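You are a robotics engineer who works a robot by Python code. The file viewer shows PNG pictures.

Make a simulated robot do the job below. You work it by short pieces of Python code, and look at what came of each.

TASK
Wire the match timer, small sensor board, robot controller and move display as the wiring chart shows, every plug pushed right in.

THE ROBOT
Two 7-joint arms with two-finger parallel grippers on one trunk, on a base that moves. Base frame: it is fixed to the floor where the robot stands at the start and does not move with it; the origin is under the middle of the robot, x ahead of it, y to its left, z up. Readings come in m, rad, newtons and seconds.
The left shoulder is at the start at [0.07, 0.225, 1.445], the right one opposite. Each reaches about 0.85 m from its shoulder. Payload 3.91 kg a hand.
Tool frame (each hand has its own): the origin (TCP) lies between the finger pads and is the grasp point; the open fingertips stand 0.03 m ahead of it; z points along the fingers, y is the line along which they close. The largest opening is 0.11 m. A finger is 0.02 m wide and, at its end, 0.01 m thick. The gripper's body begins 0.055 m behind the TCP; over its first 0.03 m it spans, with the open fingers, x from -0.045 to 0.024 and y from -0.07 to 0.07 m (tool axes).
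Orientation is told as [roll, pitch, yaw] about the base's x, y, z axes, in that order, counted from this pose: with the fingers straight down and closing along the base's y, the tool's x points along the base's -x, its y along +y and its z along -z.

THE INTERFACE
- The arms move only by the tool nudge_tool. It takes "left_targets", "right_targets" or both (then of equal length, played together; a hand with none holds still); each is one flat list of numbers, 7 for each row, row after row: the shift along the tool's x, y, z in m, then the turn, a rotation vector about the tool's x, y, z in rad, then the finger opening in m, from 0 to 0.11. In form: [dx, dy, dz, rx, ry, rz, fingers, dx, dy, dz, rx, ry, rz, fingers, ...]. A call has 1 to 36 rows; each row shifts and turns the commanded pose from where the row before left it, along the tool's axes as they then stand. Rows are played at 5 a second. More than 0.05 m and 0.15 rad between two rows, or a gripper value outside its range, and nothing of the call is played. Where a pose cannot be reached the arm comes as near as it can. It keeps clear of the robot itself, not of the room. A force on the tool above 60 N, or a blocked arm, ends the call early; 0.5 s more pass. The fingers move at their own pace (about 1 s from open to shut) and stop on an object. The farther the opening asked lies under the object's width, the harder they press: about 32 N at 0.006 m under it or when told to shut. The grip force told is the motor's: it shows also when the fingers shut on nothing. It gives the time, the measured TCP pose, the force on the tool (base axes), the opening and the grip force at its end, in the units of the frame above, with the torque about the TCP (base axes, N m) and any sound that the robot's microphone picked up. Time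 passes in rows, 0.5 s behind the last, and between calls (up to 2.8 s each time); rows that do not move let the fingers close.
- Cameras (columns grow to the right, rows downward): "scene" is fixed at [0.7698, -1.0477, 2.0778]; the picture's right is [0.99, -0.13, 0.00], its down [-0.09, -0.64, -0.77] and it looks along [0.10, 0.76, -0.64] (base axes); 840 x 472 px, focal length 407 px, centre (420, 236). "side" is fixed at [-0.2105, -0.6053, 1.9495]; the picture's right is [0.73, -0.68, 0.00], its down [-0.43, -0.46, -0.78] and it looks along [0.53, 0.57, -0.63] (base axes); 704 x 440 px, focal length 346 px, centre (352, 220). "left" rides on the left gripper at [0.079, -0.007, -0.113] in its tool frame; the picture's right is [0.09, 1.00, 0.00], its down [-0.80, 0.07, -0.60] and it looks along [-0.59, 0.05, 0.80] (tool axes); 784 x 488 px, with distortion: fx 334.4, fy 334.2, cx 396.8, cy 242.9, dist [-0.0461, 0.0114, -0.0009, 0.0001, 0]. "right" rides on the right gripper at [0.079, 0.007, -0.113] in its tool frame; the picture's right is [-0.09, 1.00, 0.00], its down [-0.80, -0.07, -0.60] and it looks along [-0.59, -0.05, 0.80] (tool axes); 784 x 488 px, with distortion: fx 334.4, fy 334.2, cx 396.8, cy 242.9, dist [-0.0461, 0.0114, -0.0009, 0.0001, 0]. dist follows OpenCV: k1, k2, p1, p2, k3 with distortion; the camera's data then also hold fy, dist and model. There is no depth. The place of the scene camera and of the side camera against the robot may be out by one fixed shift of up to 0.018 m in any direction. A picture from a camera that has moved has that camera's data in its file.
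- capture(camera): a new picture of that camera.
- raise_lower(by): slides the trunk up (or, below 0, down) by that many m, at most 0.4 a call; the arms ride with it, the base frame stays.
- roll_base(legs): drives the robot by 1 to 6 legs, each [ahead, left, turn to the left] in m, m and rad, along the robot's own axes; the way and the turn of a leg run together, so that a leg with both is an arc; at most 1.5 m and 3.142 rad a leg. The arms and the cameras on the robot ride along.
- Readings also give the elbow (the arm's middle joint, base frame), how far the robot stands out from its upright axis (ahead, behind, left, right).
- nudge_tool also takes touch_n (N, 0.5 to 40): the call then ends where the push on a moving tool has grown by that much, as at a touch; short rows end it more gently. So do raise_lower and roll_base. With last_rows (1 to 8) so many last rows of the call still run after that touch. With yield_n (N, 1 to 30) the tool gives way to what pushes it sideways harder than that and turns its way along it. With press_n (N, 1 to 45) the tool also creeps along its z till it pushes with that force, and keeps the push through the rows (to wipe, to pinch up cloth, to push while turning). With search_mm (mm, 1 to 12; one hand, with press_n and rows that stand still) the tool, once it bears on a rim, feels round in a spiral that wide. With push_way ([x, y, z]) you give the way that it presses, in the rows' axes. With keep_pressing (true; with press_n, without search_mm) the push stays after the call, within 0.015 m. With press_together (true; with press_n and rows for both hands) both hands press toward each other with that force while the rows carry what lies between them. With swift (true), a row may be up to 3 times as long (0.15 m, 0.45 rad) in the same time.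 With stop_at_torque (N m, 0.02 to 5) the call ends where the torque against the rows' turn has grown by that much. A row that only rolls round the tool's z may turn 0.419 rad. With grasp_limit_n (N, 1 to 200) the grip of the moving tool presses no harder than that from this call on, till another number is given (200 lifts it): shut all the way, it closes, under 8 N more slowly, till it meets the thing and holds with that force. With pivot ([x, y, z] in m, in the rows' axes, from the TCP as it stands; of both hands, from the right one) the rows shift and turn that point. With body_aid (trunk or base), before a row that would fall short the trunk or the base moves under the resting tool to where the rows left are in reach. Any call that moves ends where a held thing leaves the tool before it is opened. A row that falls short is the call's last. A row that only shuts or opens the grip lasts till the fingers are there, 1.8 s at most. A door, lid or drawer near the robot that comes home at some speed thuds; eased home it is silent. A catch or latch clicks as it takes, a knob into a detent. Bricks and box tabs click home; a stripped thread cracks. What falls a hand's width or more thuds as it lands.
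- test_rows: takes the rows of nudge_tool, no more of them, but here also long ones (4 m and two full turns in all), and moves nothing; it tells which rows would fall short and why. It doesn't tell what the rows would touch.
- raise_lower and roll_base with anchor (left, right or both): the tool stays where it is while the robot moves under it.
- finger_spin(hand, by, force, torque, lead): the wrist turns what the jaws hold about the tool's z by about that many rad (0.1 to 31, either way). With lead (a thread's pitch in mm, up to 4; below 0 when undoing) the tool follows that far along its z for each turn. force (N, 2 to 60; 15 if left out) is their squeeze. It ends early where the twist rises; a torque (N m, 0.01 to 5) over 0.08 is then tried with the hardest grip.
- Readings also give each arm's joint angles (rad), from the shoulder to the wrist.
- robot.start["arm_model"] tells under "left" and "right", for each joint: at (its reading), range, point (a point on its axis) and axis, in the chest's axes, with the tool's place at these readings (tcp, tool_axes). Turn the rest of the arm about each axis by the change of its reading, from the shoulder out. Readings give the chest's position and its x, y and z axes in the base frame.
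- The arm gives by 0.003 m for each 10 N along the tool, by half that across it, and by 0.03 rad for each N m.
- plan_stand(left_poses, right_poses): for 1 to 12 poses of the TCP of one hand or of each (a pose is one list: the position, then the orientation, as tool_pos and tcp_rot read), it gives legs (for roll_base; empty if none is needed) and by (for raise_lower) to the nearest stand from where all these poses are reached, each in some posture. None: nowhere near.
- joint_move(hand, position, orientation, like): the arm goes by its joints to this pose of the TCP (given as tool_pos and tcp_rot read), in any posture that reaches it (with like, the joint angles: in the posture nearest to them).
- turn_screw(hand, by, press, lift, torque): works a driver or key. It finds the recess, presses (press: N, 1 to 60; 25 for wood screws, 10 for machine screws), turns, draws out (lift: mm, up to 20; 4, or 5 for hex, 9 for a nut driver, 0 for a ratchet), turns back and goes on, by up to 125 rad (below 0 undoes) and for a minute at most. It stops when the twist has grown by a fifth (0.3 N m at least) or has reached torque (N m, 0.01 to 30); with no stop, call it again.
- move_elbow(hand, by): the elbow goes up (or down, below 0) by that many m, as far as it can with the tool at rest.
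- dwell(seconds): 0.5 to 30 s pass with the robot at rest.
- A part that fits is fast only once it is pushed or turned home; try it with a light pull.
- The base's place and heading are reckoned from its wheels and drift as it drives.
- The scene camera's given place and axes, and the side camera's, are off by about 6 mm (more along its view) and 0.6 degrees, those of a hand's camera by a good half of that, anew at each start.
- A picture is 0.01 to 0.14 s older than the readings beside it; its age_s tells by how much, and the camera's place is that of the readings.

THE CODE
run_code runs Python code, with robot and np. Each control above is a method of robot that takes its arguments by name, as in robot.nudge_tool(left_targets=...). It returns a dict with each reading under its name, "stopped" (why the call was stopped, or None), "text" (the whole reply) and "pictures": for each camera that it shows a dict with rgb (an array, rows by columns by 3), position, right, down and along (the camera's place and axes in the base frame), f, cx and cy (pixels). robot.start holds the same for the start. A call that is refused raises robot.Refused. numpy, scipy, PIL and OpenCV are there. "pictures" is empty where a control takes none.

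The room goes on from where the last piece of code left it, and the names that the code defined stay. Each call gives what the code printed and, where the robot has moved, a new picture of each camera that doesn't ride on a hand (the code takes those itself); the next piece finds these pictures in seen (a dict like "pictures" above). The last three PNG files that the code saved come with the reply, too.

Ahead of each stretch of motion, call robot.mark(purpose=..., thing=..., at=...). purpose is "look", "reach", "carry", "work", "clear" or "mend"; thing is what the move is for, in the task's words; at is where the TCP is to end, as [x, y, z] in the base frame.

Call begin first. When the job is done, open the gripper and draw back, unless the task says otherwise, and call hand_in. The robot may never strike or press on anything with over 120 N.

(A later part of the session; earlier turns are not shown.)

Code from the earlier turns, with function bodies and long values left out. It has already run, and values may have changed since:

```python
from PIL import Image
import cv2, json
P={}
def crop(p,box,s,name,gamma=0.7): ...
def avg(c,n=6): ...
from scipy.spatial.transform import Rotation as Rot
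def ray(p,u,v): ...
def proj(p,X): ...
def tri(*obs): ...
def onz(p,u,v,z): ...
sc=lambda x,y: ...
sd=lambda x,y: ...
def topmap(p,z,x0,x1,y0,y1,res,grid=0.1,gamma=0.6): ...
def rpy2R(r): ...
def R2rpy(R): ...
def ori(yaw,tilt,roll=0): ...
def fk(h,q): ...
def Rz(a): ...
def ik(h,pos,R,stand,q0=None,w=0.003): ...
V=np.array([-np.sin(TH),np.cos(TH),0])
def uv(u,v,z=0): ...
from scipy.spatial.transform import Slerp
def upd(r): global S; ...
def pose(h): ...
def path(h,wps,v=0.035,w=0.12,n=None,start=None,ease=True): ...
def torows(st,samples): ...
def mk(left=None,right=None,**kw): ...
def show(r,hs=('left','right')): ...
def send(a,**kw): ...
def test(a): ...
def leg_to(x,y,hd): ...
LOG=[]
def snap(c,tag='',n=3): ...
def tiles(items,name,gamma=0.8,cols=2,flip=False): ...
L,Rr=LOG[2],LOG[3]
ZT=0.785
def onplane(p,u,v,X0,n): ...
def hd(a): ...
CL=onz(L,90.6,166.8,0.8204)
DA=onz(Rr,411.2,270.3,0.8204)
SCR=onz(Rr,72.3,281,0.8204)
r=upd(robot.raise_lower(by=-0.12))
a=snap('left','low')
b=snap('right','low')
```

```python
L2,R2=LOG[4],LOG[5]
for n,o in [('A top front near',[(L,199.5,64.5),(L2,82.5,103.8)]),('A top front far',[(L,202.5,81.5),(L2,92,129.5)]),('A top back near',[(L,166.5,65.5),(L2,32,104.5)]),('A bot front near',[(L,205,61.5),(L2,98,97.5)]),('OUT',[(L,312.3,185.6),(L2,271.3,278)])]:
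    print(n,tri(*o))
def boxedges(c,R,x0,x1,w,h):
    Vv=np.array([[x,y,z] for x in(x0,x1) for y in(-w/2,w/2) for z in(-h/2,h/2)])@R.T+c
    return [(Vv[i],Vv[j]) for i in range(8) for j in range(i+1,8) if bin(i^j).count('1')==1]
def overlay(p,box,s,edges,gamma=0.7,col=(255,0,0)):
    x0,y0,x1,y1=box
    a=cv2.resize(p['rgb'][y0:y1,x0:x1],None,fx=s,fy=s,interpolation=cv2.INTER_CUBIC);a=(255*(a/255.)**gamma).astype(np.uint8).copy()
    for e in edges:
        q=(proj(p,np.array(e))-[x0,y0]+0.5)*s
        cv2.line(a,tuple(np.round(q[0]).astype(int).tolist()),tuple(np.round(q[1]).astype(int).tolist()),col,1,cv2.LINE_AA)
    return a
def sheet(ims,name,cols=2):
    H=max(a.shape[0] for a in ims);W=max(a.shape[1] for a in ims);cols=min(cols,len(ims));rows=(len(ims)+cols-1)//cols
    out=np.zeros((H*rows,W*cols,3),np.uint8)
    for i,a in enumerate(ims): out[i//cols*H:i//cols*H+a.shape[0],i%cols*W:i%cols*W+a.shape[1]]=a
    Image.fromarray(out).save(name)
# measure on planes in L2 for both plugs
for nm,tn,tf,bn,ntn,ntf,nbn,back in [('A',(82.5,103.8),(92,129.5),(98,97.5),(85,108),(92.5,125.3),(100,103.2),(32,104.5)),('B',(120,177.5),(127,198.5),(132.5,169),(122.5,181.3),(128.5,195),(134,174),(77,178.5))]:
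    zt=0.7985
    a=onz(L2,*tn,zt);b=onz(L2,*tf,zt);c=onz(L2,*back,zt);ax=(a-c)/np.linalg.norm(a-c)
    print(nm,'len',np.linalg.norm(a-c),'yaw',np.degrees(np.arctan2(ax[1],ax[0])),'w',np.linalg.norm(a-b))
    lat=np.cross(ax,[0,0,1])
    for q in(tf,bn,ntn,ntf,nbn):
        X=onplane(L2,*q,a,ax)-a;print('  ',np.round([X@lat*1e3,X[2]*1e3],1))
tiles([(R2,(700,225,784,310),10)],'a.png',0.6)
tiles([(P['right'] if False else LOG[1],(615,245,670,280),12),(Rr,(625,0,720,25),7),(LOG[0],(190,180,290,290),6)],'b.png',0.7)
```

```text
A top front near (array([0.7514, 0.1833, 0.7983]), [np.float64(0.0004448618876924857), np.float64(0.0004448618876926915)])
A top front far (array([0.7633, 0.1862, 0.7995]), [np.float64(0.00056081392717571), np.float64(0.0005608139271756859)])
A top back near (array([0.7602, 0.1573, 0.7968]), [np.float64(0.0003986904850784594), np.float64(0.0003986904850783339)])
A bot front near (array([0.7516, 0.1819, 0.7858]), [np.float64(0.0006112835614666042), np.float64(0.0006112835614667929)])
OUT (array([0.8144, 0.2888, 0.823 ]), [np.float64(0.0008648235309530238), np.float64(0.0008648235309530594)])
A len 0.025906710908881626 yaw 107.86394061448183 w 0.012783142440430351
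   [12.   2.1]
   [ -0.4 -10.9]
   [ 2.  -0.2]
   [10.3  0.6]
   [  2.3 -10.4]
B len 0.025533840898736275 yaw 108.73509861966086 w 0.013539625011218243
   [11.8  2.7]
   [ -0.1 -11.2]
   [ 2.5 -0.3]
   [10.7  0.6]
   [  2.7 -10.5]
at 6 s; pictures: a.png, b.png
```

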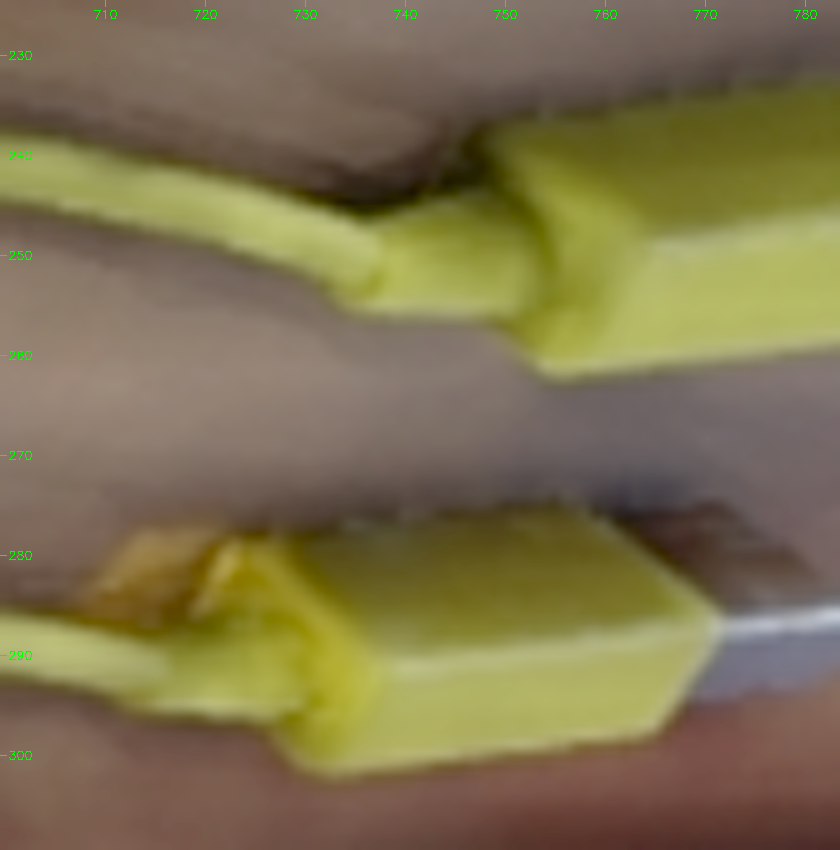

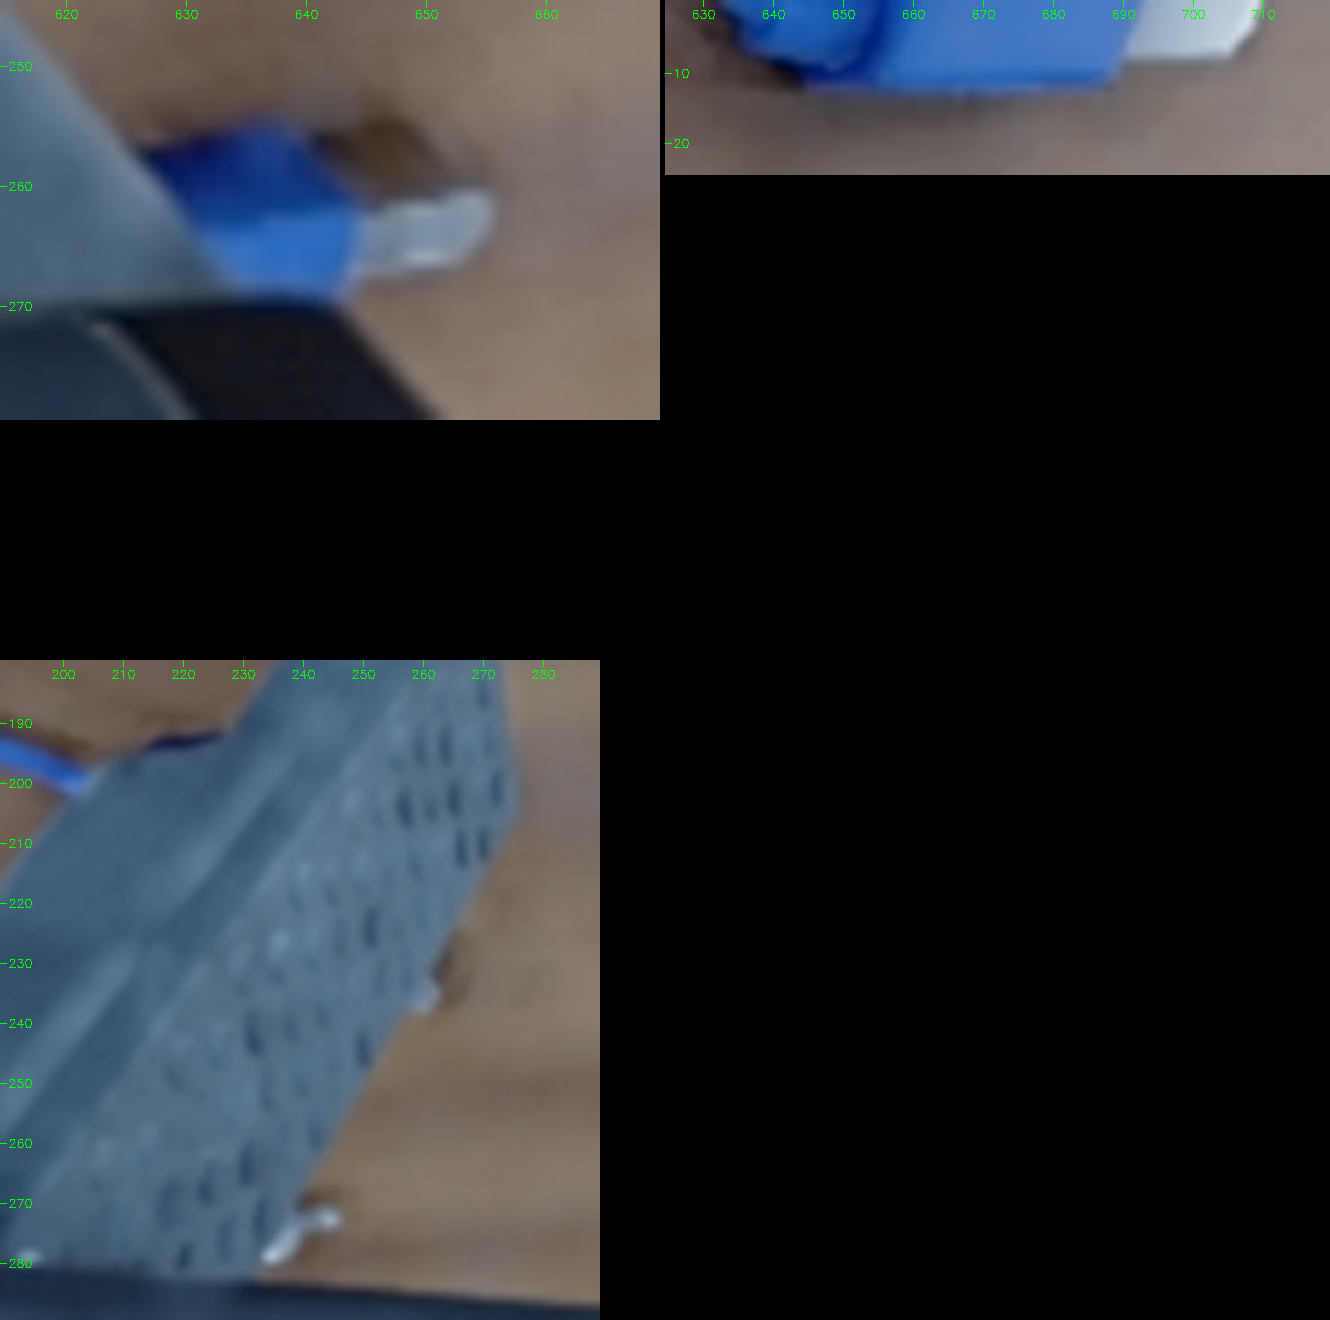

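```python
def camtool(p):
    t,R=p['pose'];return R.T@(p['position']-t),R.T@np.stack([p['right'],p['down'],p['along']],1)
for i in range(6): c,Rc=camtool(LOG[i]);print(LOG[i]['cam'],c,Rc.T.ravel())
CT={'left':camtool(LOG[4]),'right':camtool(LOG[5])}
def vcam(h,t,R):
    c,Rc=CT[h];M=R@Rc;p={k:LOG[5][k] for k in('f','fy','cx','cy','dist')}
    p.update(position=np.array(t)+R@c,right=M[:,0],down=M[:,1],along=M[:,2]);return p
BO=np.array([0.920,-0.28,0.82])
for t,y,tl in[((0.785,-0.06,0.865),15,30),((0.785,-0.07,0.865),13,30),((0.78,-0.06,0.875),13,30)]:
    p=vcam('right',t,ori(y,tl));print(p['position'],proj(p,[DA,BO,CL,SCR]).round())
a=mk(right=[((0.785,-0.07,0.87),ori(13,30),0.11)]);test(a)
tiles([(L2,(240,255,305,295),14)],'a.png',0.7)
```

```text
left [ 0.0774 -0.0083 -0.1119] [ 0.088   0.9961  0.0026 -0.8021  0.0724 -0.5927 -0.5906  0.0501  0.8054]
right [ 0.0784  0.007  -0.1129] [-0.0867  0.9962 -0.001  -0.8001 -0.0703 -0.5958 -0.5937 -0.0509  0.8031]
left [ 0.0786 -0.0079 -0.1121] [ 0.0849  0.9964  0.0023 -0.8014  0.0697 -0.5942 -0.5921  0.0487  0.8043]
right [ 0.0785  0.0092 -0.1126] [-0.0881  0.9962 -0.0004 -0.8017 -0.0711 -0.5935 -0.5913 -0.052   0.8048]
left [ 0.0776 -0.0065 -0.113 ] [ 0.0849  0.9964 -0.0014 -0.8012  0.0675 -0.5945 -0.5923  0.0517  0.8041]
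right [ 0.0785  0.0079 -0.1142] [-0.0892  0.996  -0.0013 -0.8002 -0.0724 -0.5954 -0.5931 -0.052   0.8034]
[ 0.6621 -0.0848  0.9247] [[ 374.  240.]
 [  65.  244.]
 [ 582.  227.]
 [-114.  260.]]
[ 0.6613 -0.0905  0.9247] [[392. 241.]
 [ 93. 249.]
 [601. 225.]
 [-68. 266.]]
[ 0.6563 -0.0805  0.9347] [[378. 232.]
 [ 88. 239.]
 [582. 216.]
 [-70. 256.]]
7 rows; every row is in reach
at 6 s; pictures: scene, side, a.png
```

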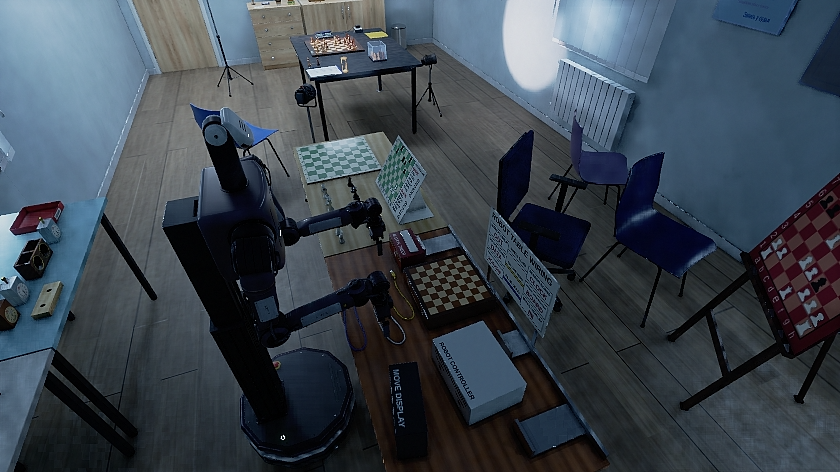

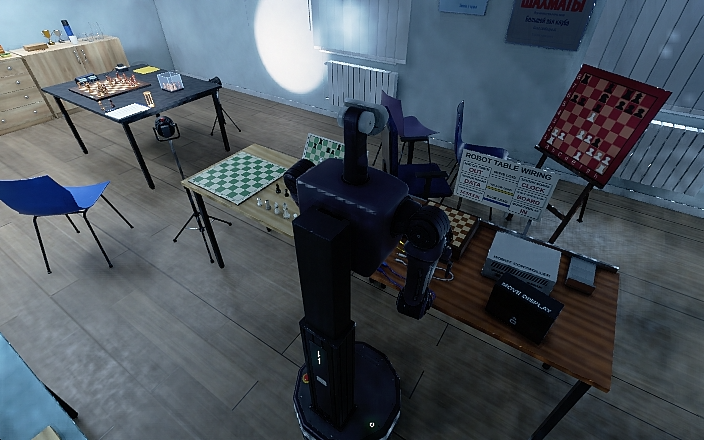

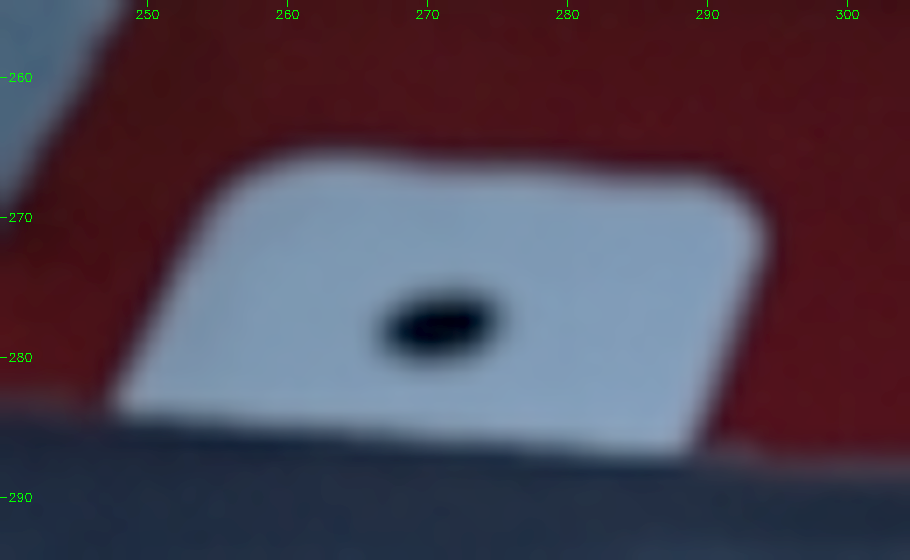

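```python
robot.mark(purpose='reach',thing='yellow lead',at=[0.785,-0.07,0.87])
r=send(a)
b=snap('right','tilt')
crop(b,(0,0,784,488),1.5,'a.png',0.8)
q=proj(b,[DA,BO,CL]).round().astype(int);print(q)
tiles([(b,(x-35,y-28,x+35,y+28),8) for x,y in q],'b.png',0.7)
```

```text
t 8.0 stopped: None
right [ 0.7855 -0.0701  0.872 ] [  0.   -29.91  12.78] F [0.0, 0.1, 0.0] T [-0.03, 0.02, 0.01] op 0.1102 0.1 q [-0.236, 0.253, -0.36, 1.937, 0.176, -1.14, 0.271] el [0.3927, -0.2938, 1.0368]
  > right joints allow a turn about the tool's z of: [1.047, -5.76]
pic 6 right tilt
[[391 235]
 [ 96 242]
 [600 218]]
at 8 s; pictures: scene, side, a.png, b.png
```

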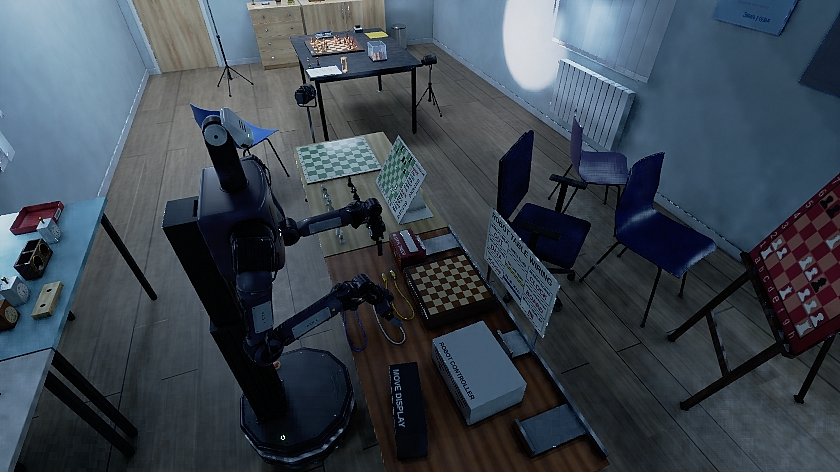

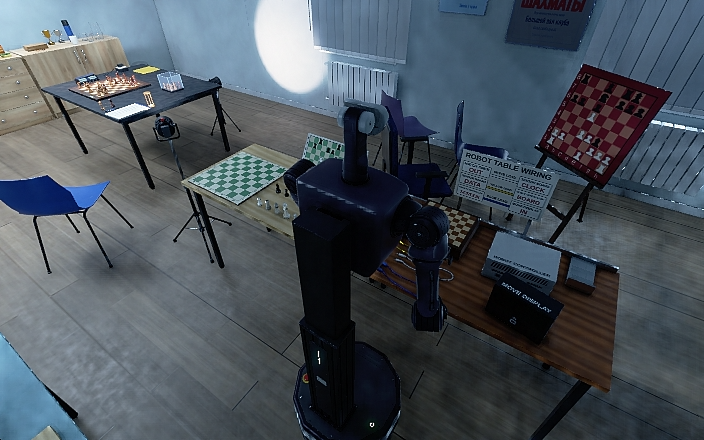

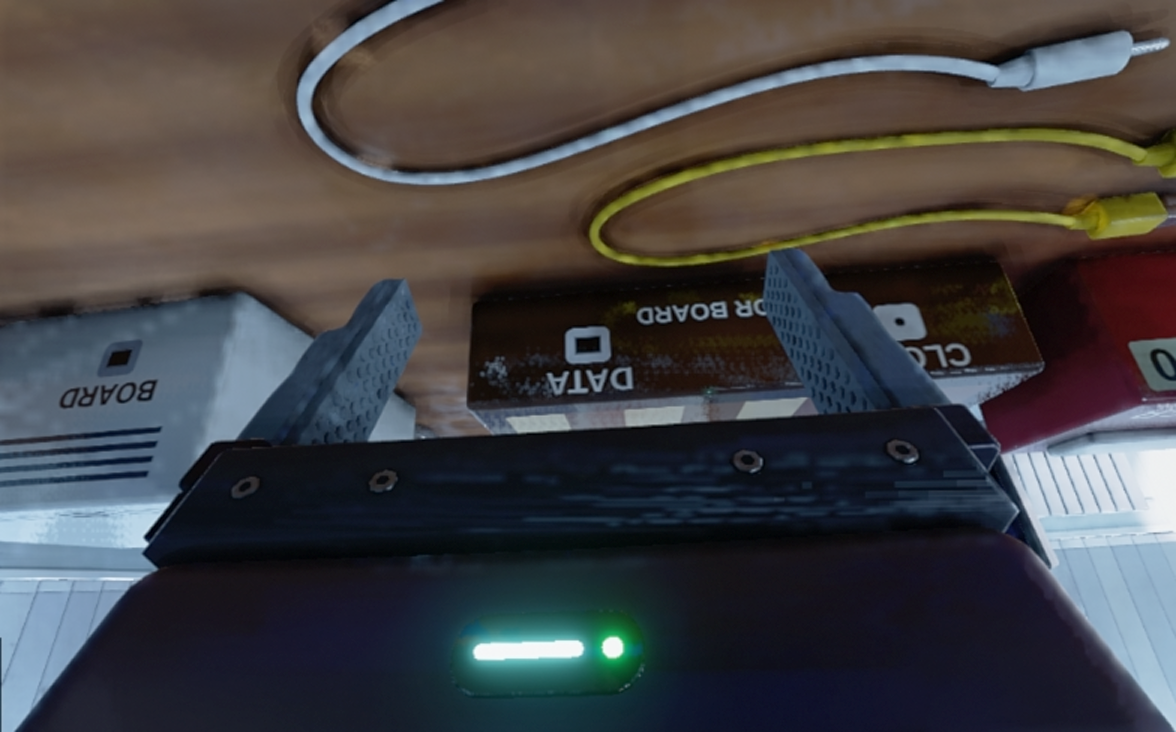

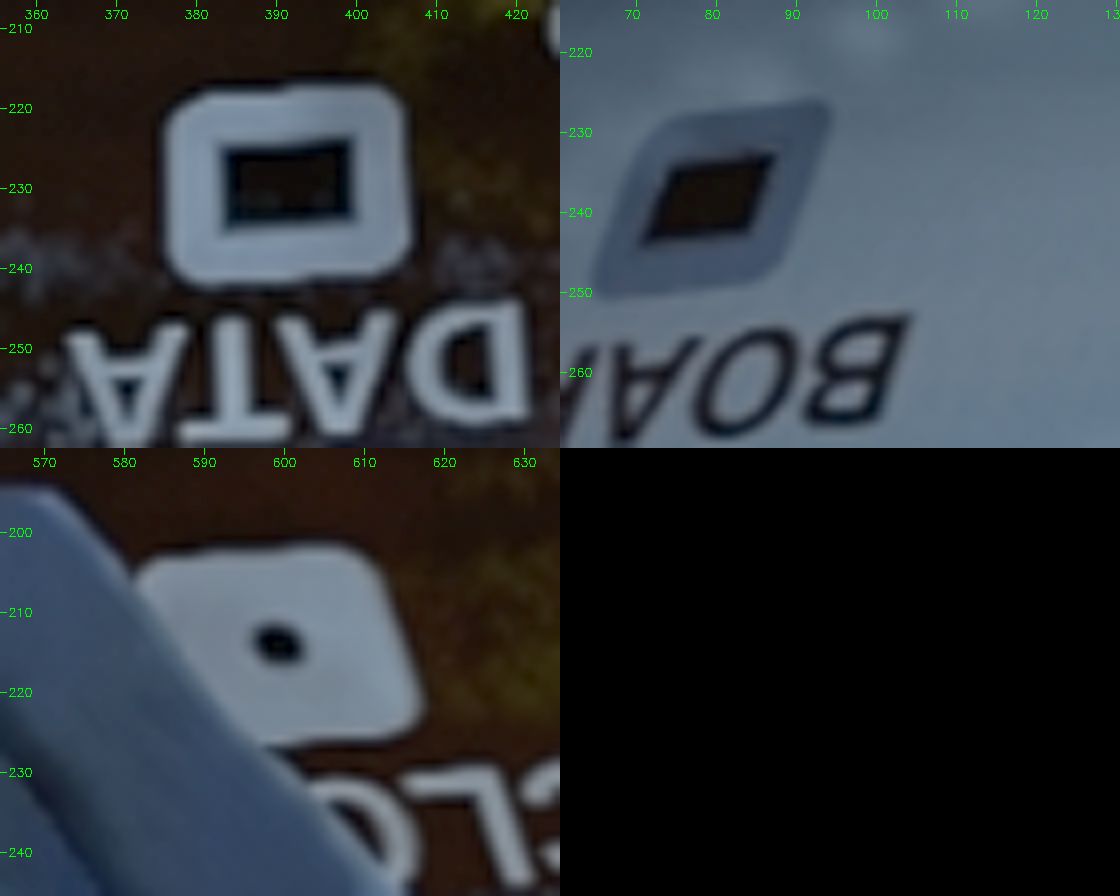

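```python
R3=LOG[6]
def nomcam(h):
    s=1 if h=='left' else -1
    c=np.mean([camtool(p)[0] for p in LOG if p['cam']==h],0);M=Rot.from_matrix([camtool(p)[1] for p in LOG if p['cam']==h]).mean().as_matrix()
    return c,M
for h in CT: CT[h]=nomcam(h);print(h,CT[h][0])
def padmap(p,h,y,res=0.0002):
    cam=vcam(h,[0,0,0],np.eye(3))
    xs=np.arange(-0.03,0.03,res);zs=np.arange(-0.06,0.045,res)
    Z,X=np.meshgrid(zs,xs,indexing='ij')
    W=np.stack([X.ravel(),np.full(X.size,y),Z.ravel()],1)
    q=proj(cam,W).reshape(X.shape+(2,)).astype(np.float32)
    im=cv2.remap(p['rgb'],q[...,0],q[...,1],cv2.INTER_CUBIC);im=(255*(im/255.)**0.6).astype(np.uint8).copy()
    for x in(-0.01,0,0.01): c=int((x+0.03)/res);cv2.line(im,(c,0),(c,im.shape[0]),(0,255,0),1)
    for z in(0,0.03): c=int((z+0.06)/res);cv2.line(im,(0,c),(im.shape[1],c),(0,255,0),1)
    return im
sheet([padmap(LOG[0],'left',-0.055),padmap(LOG[0],'left',0.055),padmap(LOG[1],'right',-0.055),padmap(LOG[1],'right',0.055)],'a.png',4)
DA,e=tri((Rr,411.2,270.3),(R3,391.4,229.2));print('DATA',DA,e)
CL,e=tri((L,90.6,166.8),(R3,599.2,213.9));print('CLOCK',CL,e)
for n,q in[('board bot R',(315,198)),('board top R',(312,273)),('board bot L',(667,174)),('board top L',(695,243))]: print(n,onplane(R3,*q,DA,hd(13.3)))
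OUT=np.array([0.8155,0.288,0.8217])
for n,q in[('timer bot L',(413,178.5)),('timer top L',(417,226)),('timer bot R',(222,166)),('timer top R',(183,209))]: print(n,onplane(L,*q,OUT,hd(13.3)))
tiles([(LOG[1],(200,160,320,300),5),(LOG[1],(490,150,610,290),5),(LOG[0],(190,150,310,290),5),(LOG[0],(490,170,610,310),5)],'b.png',0.6)
```

```text
left [ 0.0779 -0.0076 -0.1123]
right [ 0.0787  0.0082 -0.1132]
DATA [ 0.9002 -0.053   0.8124] [np.float64(7.168936125270507e-06), np.float64(7.168936125194878e-06)]
CLOCK [0.8562 0.0988 0.8182] [np.float64(0.0014743856250983777), np.float64(0.0014743856250983166)]
board bot R [ 0.9151 -0.116   0.777 ]
board top R [ 0.9148 -0.1146  0.8449]
board bot L [0.8477 0.1692 0.7813]
board top L [0.8481 0.1676 0.8431]
timer bot L [0.795  0.3749 0.7916]
timer top L [0.795  0.3748 0.8737]
timer bot R [0.8363 0.2    0.7939]
timer top R [0.8354 0.2037 0.872 ]
at 8 s; pictures: a.png, b.png
```

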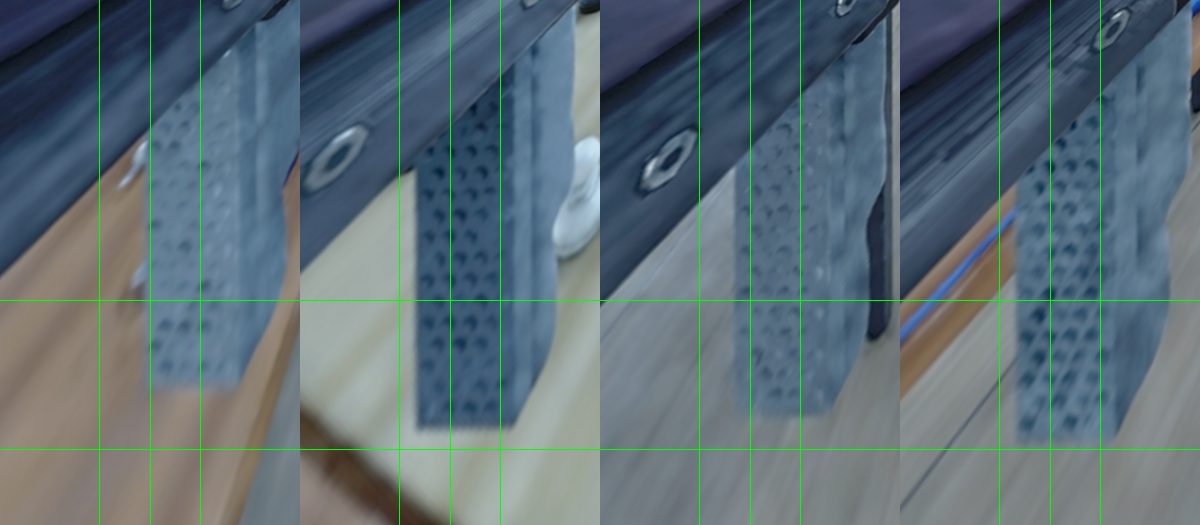

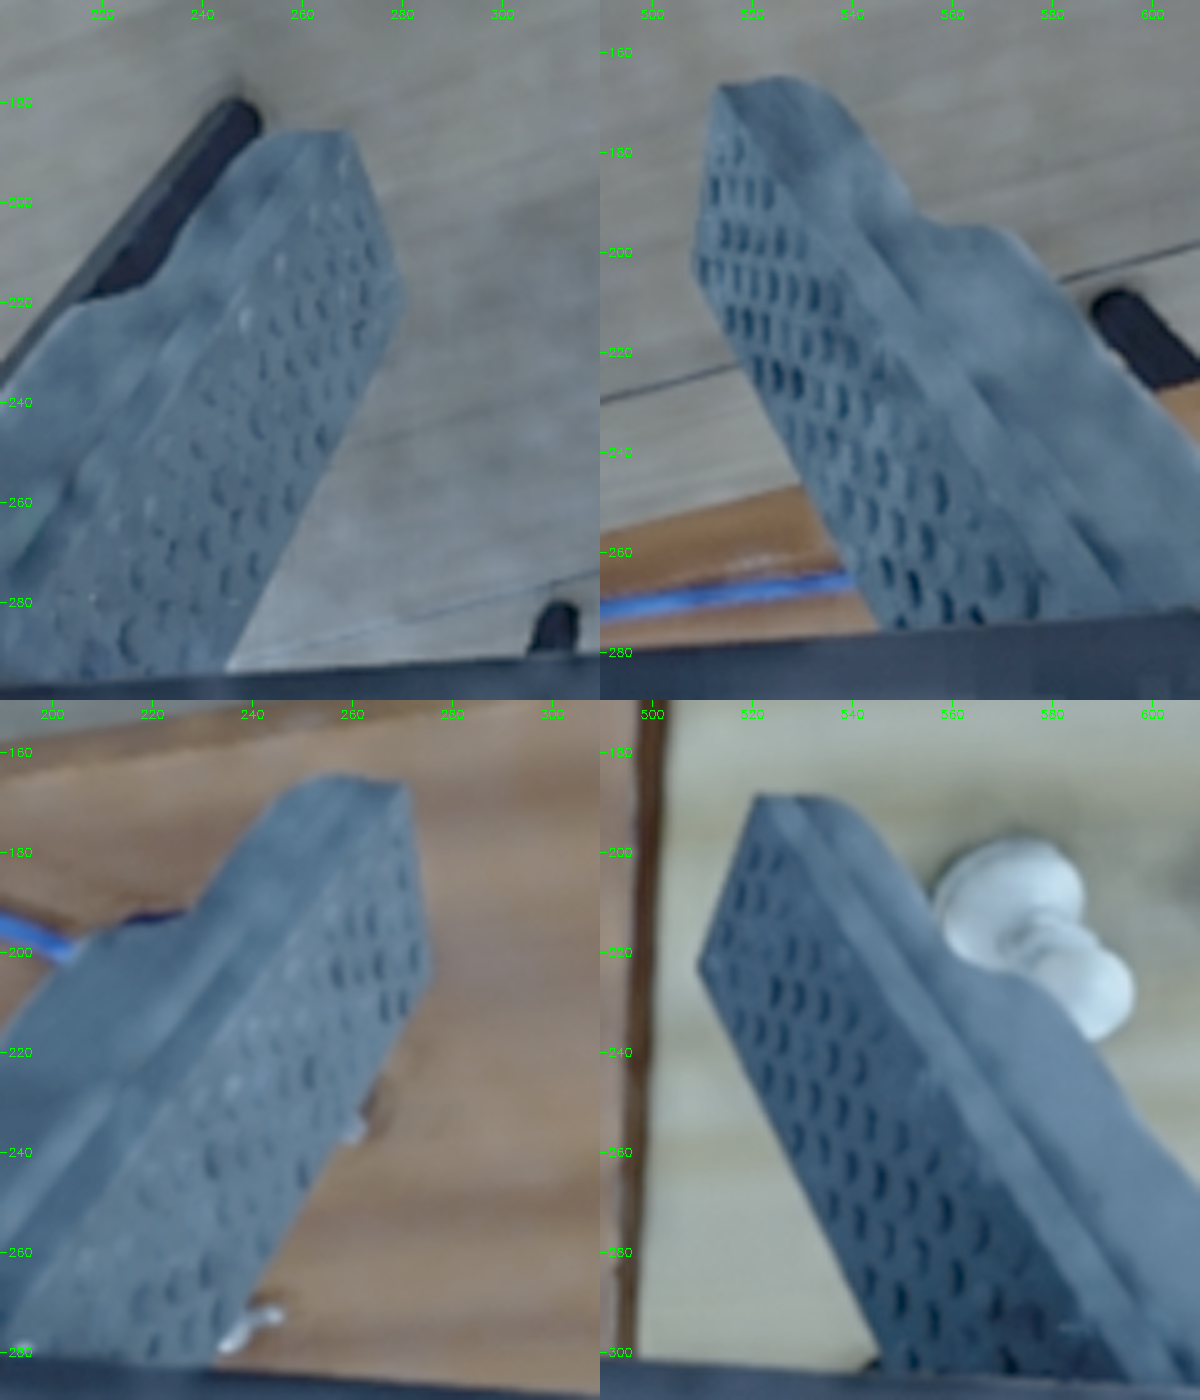

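```python
Z=np.array([0,0,1.])
def nz(v): v=np.array(v,float);return v/np.linalg.norm(v)
def giver(F,a,up,t1=20,lead=-0.008,low=-0.0055):
    """left tool pose: pads on the front end of the plug body, hand leaning to the nose side. F = centre of body's front face"""
    t=np.radians(t1);z=-np.sin(t)*a-np.cos(t)*up;x=np.cos(t)*a-np.sin(t)*up;R=np.stack([x,np.cross(z,x),z],1)
    lc=0.03*z-0.01*x;tc=0.03*z+0.01*x
    return F+a*(lead-lc@a)+up*(low-tc@up),R
def taker(F,a,up,t2=30,fa=-0.007,fn=-0.002):
    t=np.radians(t2);z=np.sin(t)*a-np.cos(t)*up;x=-np.cos(t)*a-np.sin(t)*up;R=np.stack([x,np.cross(z,x),z],1)
    fc=0.03*z-0.01*x
    return F+a*(fa-fc@a)+up*(fn-fc@up),R
FA=np.array([0.758,0.1842,0.7918]);aA=hd(108)
pg,Rg=giver(FA,aA,Z);print(pg,np.degrees(R2rpy(Rg)))
pre=pg+Z*0.035
p0,Rl=pose('left')
aL=mk(left=[(p0+(pre-p0)*0.45+[-0.012,0,0.022],Slerp([0,1],Rot.from_matrix([Rl,Rg]))(0.4).as_matrix(),0.026),(pre,Rg,0.026)]);test(aL)
H=np.array([0.76,0.03,0.905]);aH=hd(68)
ph,Rh=giver(H,aH,hd(68+90));pt,Rt=taker(H,aH,Z)
print(ph,np.degrees(R2rpy(Rh)),pt,np.degrees(R2rpy(Rt)))
def longrows(h,ps):
    return torows(pose(h),[(p,R,0.026) for p,R in ps])
a={'left_targets':longrows('left',[(pre,Rg),(pg,Rg),(pg+Z*0.09,Rg),(ph,Rh),(ph,Rh)]),'right_targets':longrows('right',[pose('right')]*3+[(pt-0.05*Rt[:,2],Rt),(pt,Rt)])}
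test(a)
st=(0.311,-0.013,0.228,1.3237)
for h,p,R in[('left',pg,Rg),('left',ph,Rh),('right',pt,Rt)]:
    q,e,pts=ik(h,p,R,st);print(h,np.round(q,2),round(e,4),pts[3],pts[5])
```

```text
[0.7544 0.1953 0.8179] [  0. -20. -72.]
15 rows; left hand would fall short: row 10, 11, 12, 13, 14, 15 (row 10: the arm would meet the robot's body; short by 0.005 m and 0.052 rad; another posture of the arm reaches the last pose; with body_aid the robot looks for a place from which the rows are in reach)
[0.7402 0.0506 0.905 ] [  90.    0. -132.] [0.7485 0.0016 0.924 ] [  0. -30.  68.]
5 rows; left hand would fall short: row 1, 3, 4 (row 1: the arm would meet the robot's body; short by 0.023 m and 0.244 rad; another posture of the arm reaches the last pose; with body_aid the robot looks for a place from which the rows are in reach)
left [ 0.18 -0.23  0.26  1.33 -0.86 -1.46 -0.85] 0.0001 [0.4077 0.1754 1.0388] [0.7345 0.257  0.9965]
left [-0.03  0.43 -0.75  1.54 -0.16  0.39 -1.34] 0.0001 [0.3059 0.3323 1.0455] [0.599  0.1777 0.9053]
right [-0.05 -0.35  0.28  1.86 -1.42 -1.39  0.13] 0.0074 [ 0.4088 -0.1209  1.0399] [ 0.7096 -0.0829  1.0841]
at 8 s; pictures: scene, side
```

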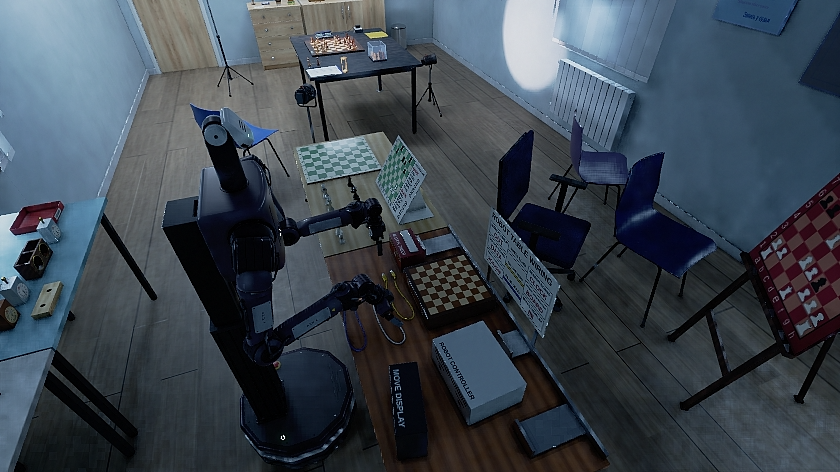

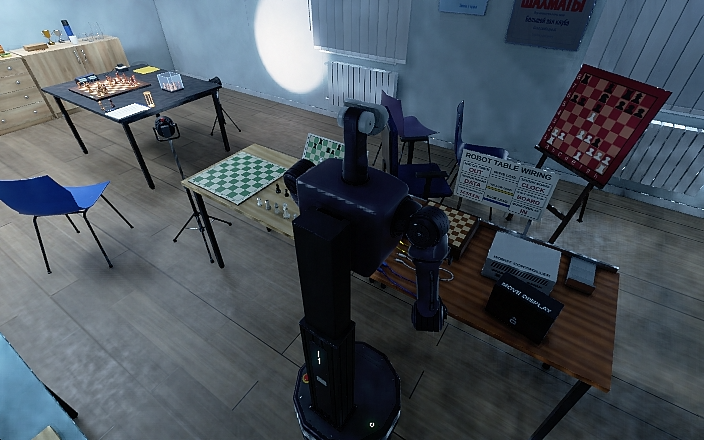

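```python
def rollup(a,deg): # 'up' of the tool leaned toward the robot for a pointing left
    return Rot.from_rotvec(-a*np.radians(deg)).apply(Z)
print(rollup(aA,15))
def ok(a):
    t=robot.test_rows(**a)['text'];return t if len(t)<30 else t[:150]
def slerp(A,B,t): return Slerp([0,1],Rot.from_matrix([A,B]))(t).as_matrix()
for t1 in(5,10,15,20):
  for ro in(0,8,15):
    pg,Rg=giver(FA,aA,rollup(aA,ro),t1=t1);pre=pg+Z*0.035
    aL=mk(left=[(p0+(pre-p0)*0.45+[-0.012,0,0.022],slerp(Rl,Rg,0.4),0.026),(pre,Rg,0.026),(pg,Rg,0.026)])
    print(t1,ro,ok(aL))
```

```text
[-0.2462 -0.08    0.9659]
5 0 left hand would fall short: row 3, 5, 6, 7, 8 (row 3: the arm would meet the robot's body; short by 0.015 m and 0.105 rad; another posture of the arm 
5 8 left hand would fall short: row 3, 4 (row 3: the arm would meet the robot's body; short by 0.012 m and 0.087 rad; another posture of the arm reaches t
5 15 every row is in reach
10 0 left hand would fall short: row 14, 15, 16 (row 14: the arm would meet the robot's body; short by 0.007 m and 0.105 rad; another posture of the arm re
10 8 every row is in reach
10 15 every row is in reach
15 0 left hand would fall short: row 3, 4 (row 3: the arm would meet the robot's body; short by 0.012 m and 0.087 rad; another posture of the arm reaches t
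15 8 every row is in reach
15 15 every row is in reach
20 0 left hand would fall short: row 10, 11, 12, 13, 14, 15, 16 (row 10: the arm would meet the robot's body; short by 0.006 m and 0.052 rad; another postu
20 8 every row is in reach
20 15 every row is in reach
at 8 s; pictures: scene, side
```

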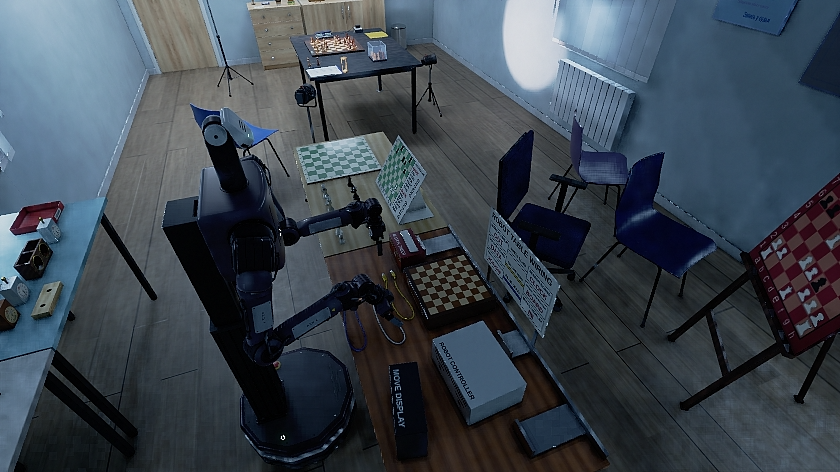

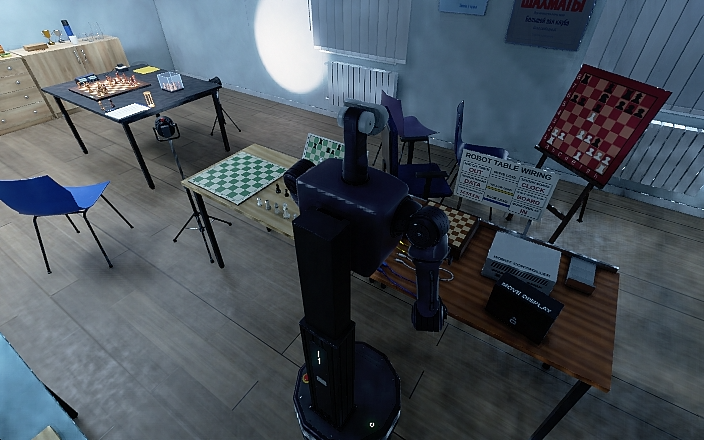

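```python
pg,Rg=giver(FA,aA,rollup(aA,4),t1=15);pre=pg+Z*0.035
Rm=Rot.from_rotvec(-V*np.radians(10)).as_matrix()@slerp(Rl,Rg,0.4)
wL=[(p0+(pre-p0)*0.45+[-0.012,0,0.022],Rm,0.026),(pre,Rg,0.026)]
print(ok(mk(left=wL+[(pg,Rg,0.026)])))
for hdg in(35,45,55,65):
  for H in([0.77,0.04,0.905],[0.78,0.0,0.905]):
    H=np.array(H);aH=hd(hdg)
    ph,Rh=giver(H,aH,hd(hdg+90),t1=15);pt,Rt=taker(H,aH,Z)
    a={'left_targets':longrows('left',[(wL[0][0],Rm),(pre,Rg),(pg,Rg),(pg+Z*0.06,slerp(Rg,Rh,0.15)),(ph,Rh),(ph,Rh)]),'right_targets':longrows('right',[pose('right')]*4+[(pt-0.05*Rt[:,2],Rt),(pt,Rt)])}
    print(hdg,H,ok(a))
    for h,p,R in[('left',ph,Rh),('right',pt,Rt)]:
        q,e,pts=ik(h,p,R,st);print('    ',h,np.round(q,2),round(e,4),pts[3],pts[5])
```

```text
every row is in reach
35 [0.77  0.04  0.905] every row is in reach
     left [ 0.43  0.46 -0.94  1.17 -0.66  0.74 -1.35] 0.0002 [0.4211 0.3653 1.0789] [0.6976 0.2452 0.9053]
     right [-0.2   0.15 -0.44  2.03 -0.01 -1.27  0.1 ] 0.0 [ 0.3957 -0.2617  1.0282] [ 0.6671 -0.0321  1.0885]
35 [0.78  0.    0.905] every row is in reach
     left [ 0.44  0.37 -0.94  1.13 -0.65  0.68 -1.36] 0.0002 [0.4332 0.3415 1.0713] [0.7076 0.2052 0.9053]
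     right [-0.29  0.03 -0.23  2.07 -0.16 -1.27  0.  ] 0.0 [ 0.363  -0.2379  1.0308] [ 0.6771 -0.0721  1.0885]
45 [0.77  0.04  0.905] every row is in reach
     left [ 0.22  0.44 -0.74  1.32 -0.59  0.57 -1.37] 0.0002 [0.3718 0.3513 1.0575] [0.6631 0.2296 0.9053]
     right [-0.26 -0.06 -0.22  2.02 -0.28 -1.29 -0.09] 0.0 [ 0.3665 -0.2094  1.0294] [ 0.6811 -0.0489  1.0885]
45 [0.78  0.    0.905] every row is in reach
     left [ 0.25  0.36 -0.79  1.28 -0.55  0.52 -1.38] 0.0002 [0.3852 0.33   1.0507] [0.6731 0.1896 0.9053]
     right [-0.29 -0.21 -0.01  2.05 -0.43 -1.31 -0.21] 0.0001 [ 0.3499 -0.1723  1.0367] [ 0.6911 -0.0888  1.0885]
55 [0.77  0.04  0.905] every row is in reach
     left [ 0.08  0.44 -0.71  1.44 -0.37  0.47 -1.34] 0.0001 [0.3348 0.3425 1.0494] [0.6319 0.2082 0.9053]
     right [-0.24 -0.28 -0.02  1.99 -0.51 -1.35 -0.32] 0.0001 [ 0.359  -0.1486  1.0392] [ 0.6979 -0.0629  1.0885]
55 [0.78  0.    0.905] every row is in reach
     left [ 0.12  0.36 -0.78  1.41 -0.33  0.43 -1.35] 0.0001 [0.3501 0.3226 1.0424] [0.6419 0.1682 0.9053]
     right [-0.16 -0.35  0.25  1.97 -0.99 -1.38 -0.08] 0.0004 [ 0.3795 -0.1271  1.0412] [ 0.7078 -0.1027  1.0884]
65 [0.77  0.04  0.905] every row is in reach
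     left [-0.02  0.43 -0.74  1.53 -0.14  0.39 -1.32] 0.0001 [0.3088 0.3317 1.0451] [0.6048 0.1817 0.9053]
     right [-0.05 -0.35  0.24  1.86 -1.3  -1.41  0.1 ] 0.0005 [ 0.4094 -0.12    1.0402] [ 0.7167 -0.0736  1.0882]
65 [0.78  0.    0.905] every row is in reach
     left [ 0.03  0.35 -0.82  1.48 -0.08  0.35 -1.34] 0.0001 [0.3264 0.3125 1.0378] [0.6148 0.1417 0.9053]
     right [-0.01 -0.35  0.38  1.85 -1.42 -1.39  0.1 ] 0.0115 [ 0.4192 -0.1202  1.0397] [ 0.7224 -0.1079  1.0817]
at 8 s; pictures: scene, side
```

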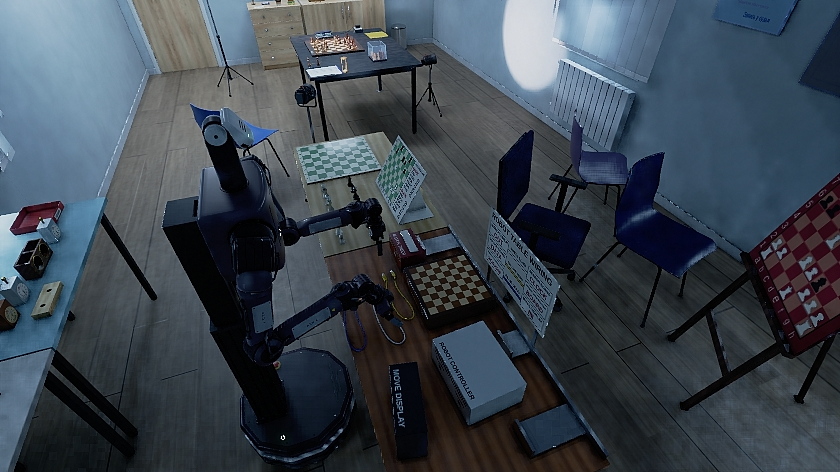

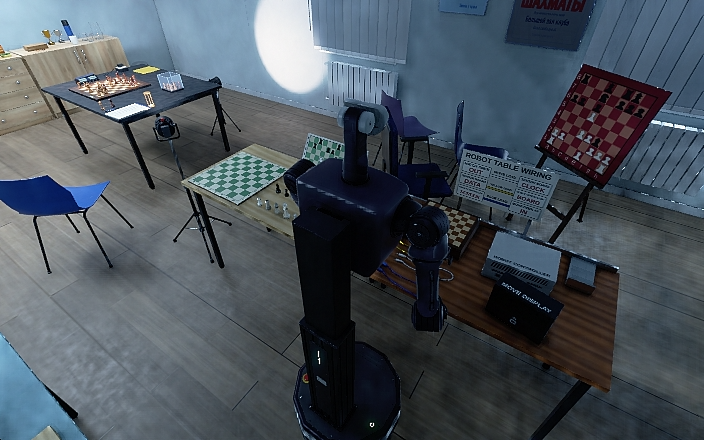

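```python
robot.mark(purpose='reach',thing='yellow lead',at=list(map(float,pg)))
r=send(mk(left=wL))
b=snap('left','preA');c=snap('right','preA')
def plugedges(F,a,up,W=0.012,Hh=0.014,nw=0.008,nh=0.012,Lb=0.026,Ln=0.012):
    R=np.stack([a,np.cross(up,a),up],1)
    return boxedges(F,R,-Lb,0,W,Hh)+boxedges(F,R,0,Ln,nw,nh)
def padedges(h,t,R,op):
    E=[]
    for s in(-1,1):
        y=s*op/2;c=[t+R@np.array(k) for k in[(-0.01,y,-0.02),(-0.01,y,0.03),(0.01,y,0.03),(0.01,y,-0.02)]]
        E+=[(c[0],c[1]),(c[1],c[2]),(c[2],c[3])]
    return E
crop(b,(0,0,784,488),1.5,'a.png',0.8)
sheet([overlay(b,(310,100,490,250),6,plugedges(FA,aA,Z)+padedges('left',*b['pose'],0.026))],'b.png')
```

```text
t 12.5 stopped: None
left [0.7516 0.1923 0.8532] [  4.01 -14.73 -73.22] F [-0.3, -0.2, 0.3] T [0.0, 0.01, -0.01] op 0.0258 0.2 q [0.171, -0.171, 0.162, 1.456, -1.189, -1.496, -0.445] el [0.4021, 0.1876, 1.0356]
  > left joints allow a turn about the tool's z of: [3.491, 0.0]
pic 7 left preA
pic 8 right preA
at 12 s; pictures: scene, side, a.png, b.png
```

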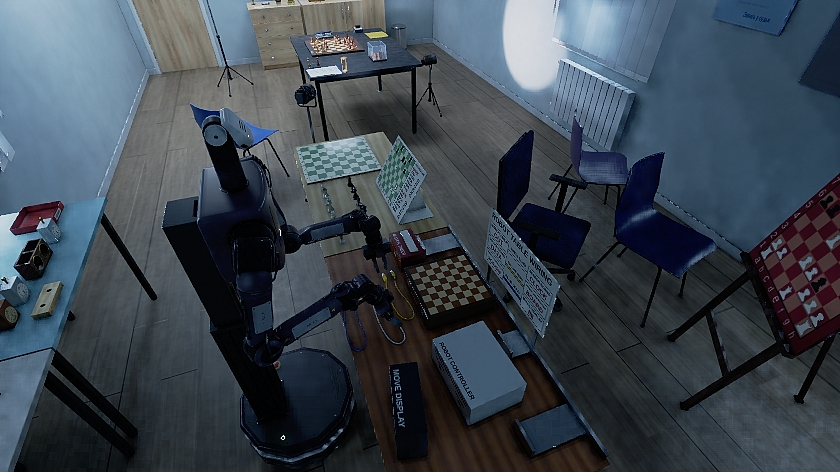

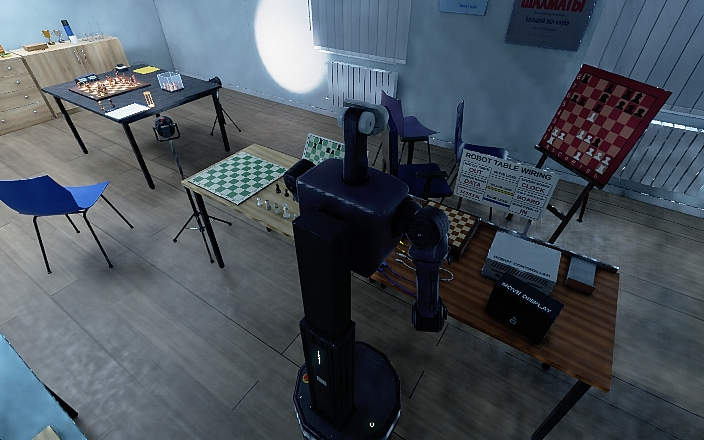

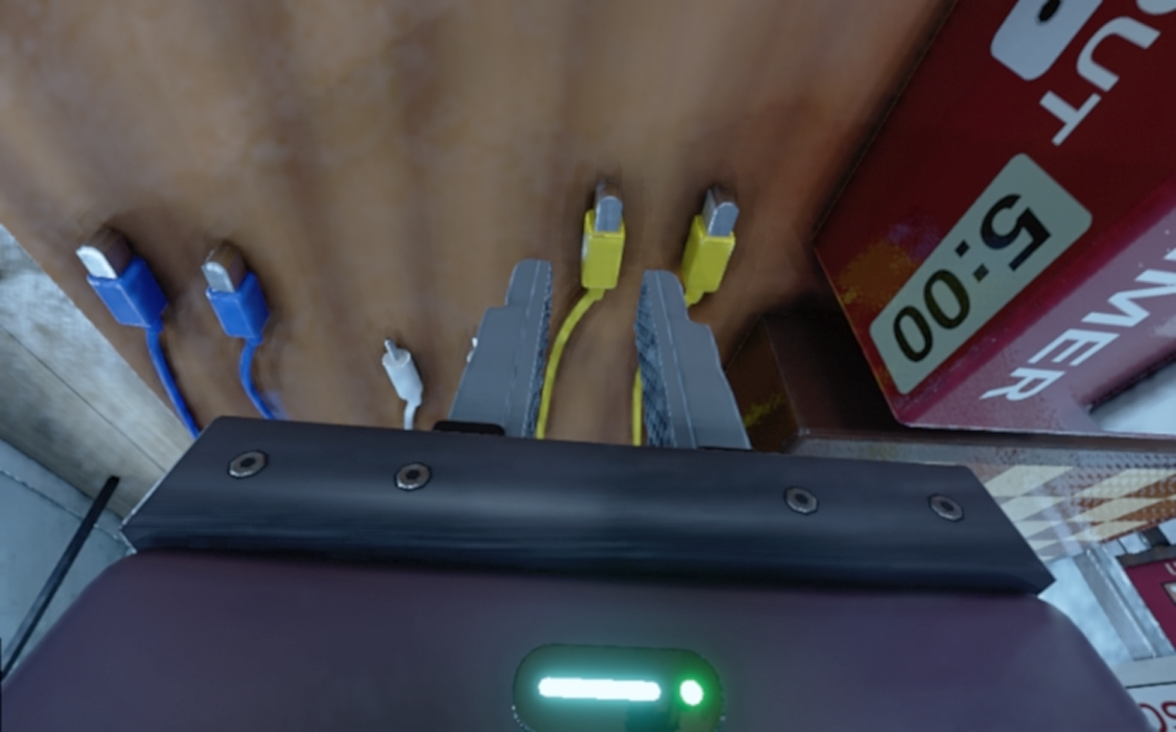

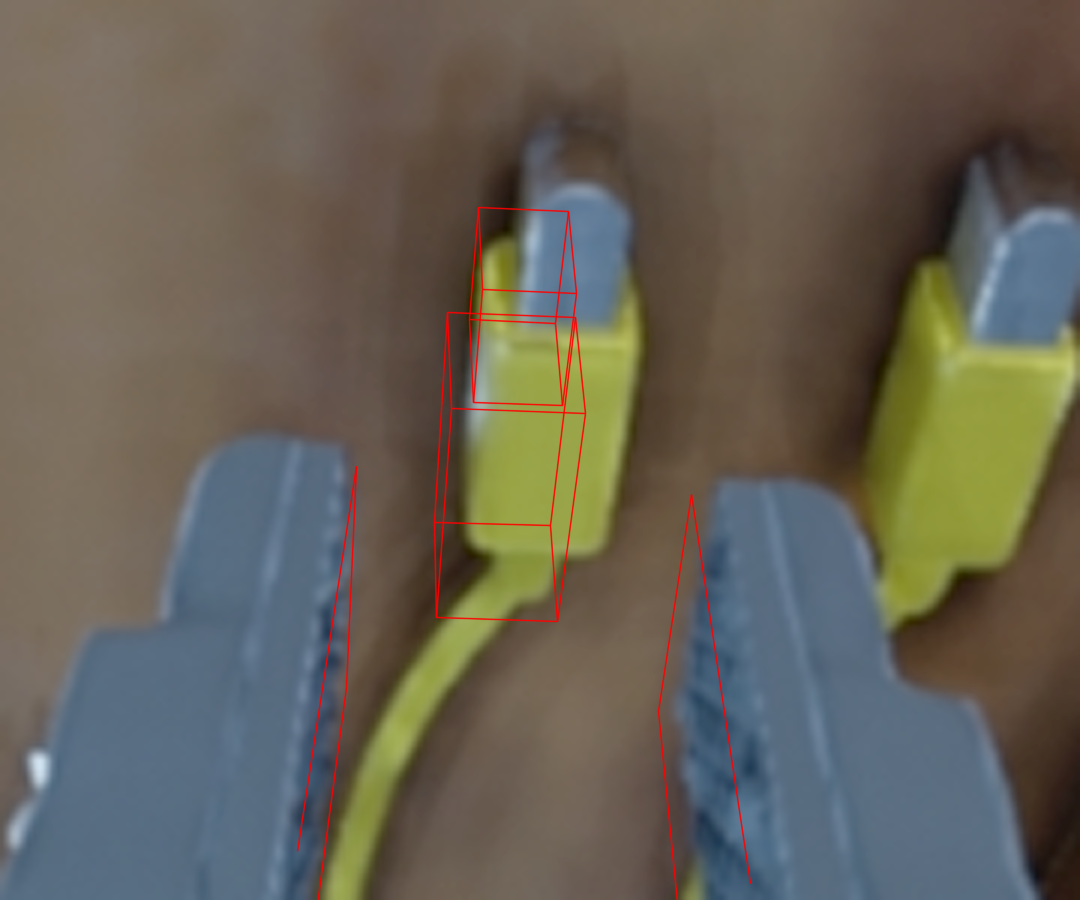

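```python
L3=LOG[7]
tiles([(L3,(375,110,505,215),9)],'a.png',0.7)
tiles([(L3,(520,0,740,290),4)],'b.png',0.7)
tiles([(L,(280,165,425,245),8),(Rr,(640,220,784,300),8)],'c.png',0.7,cols=1)
```

```text
at 12 s; pictures: a.png, b.png, c.png
```

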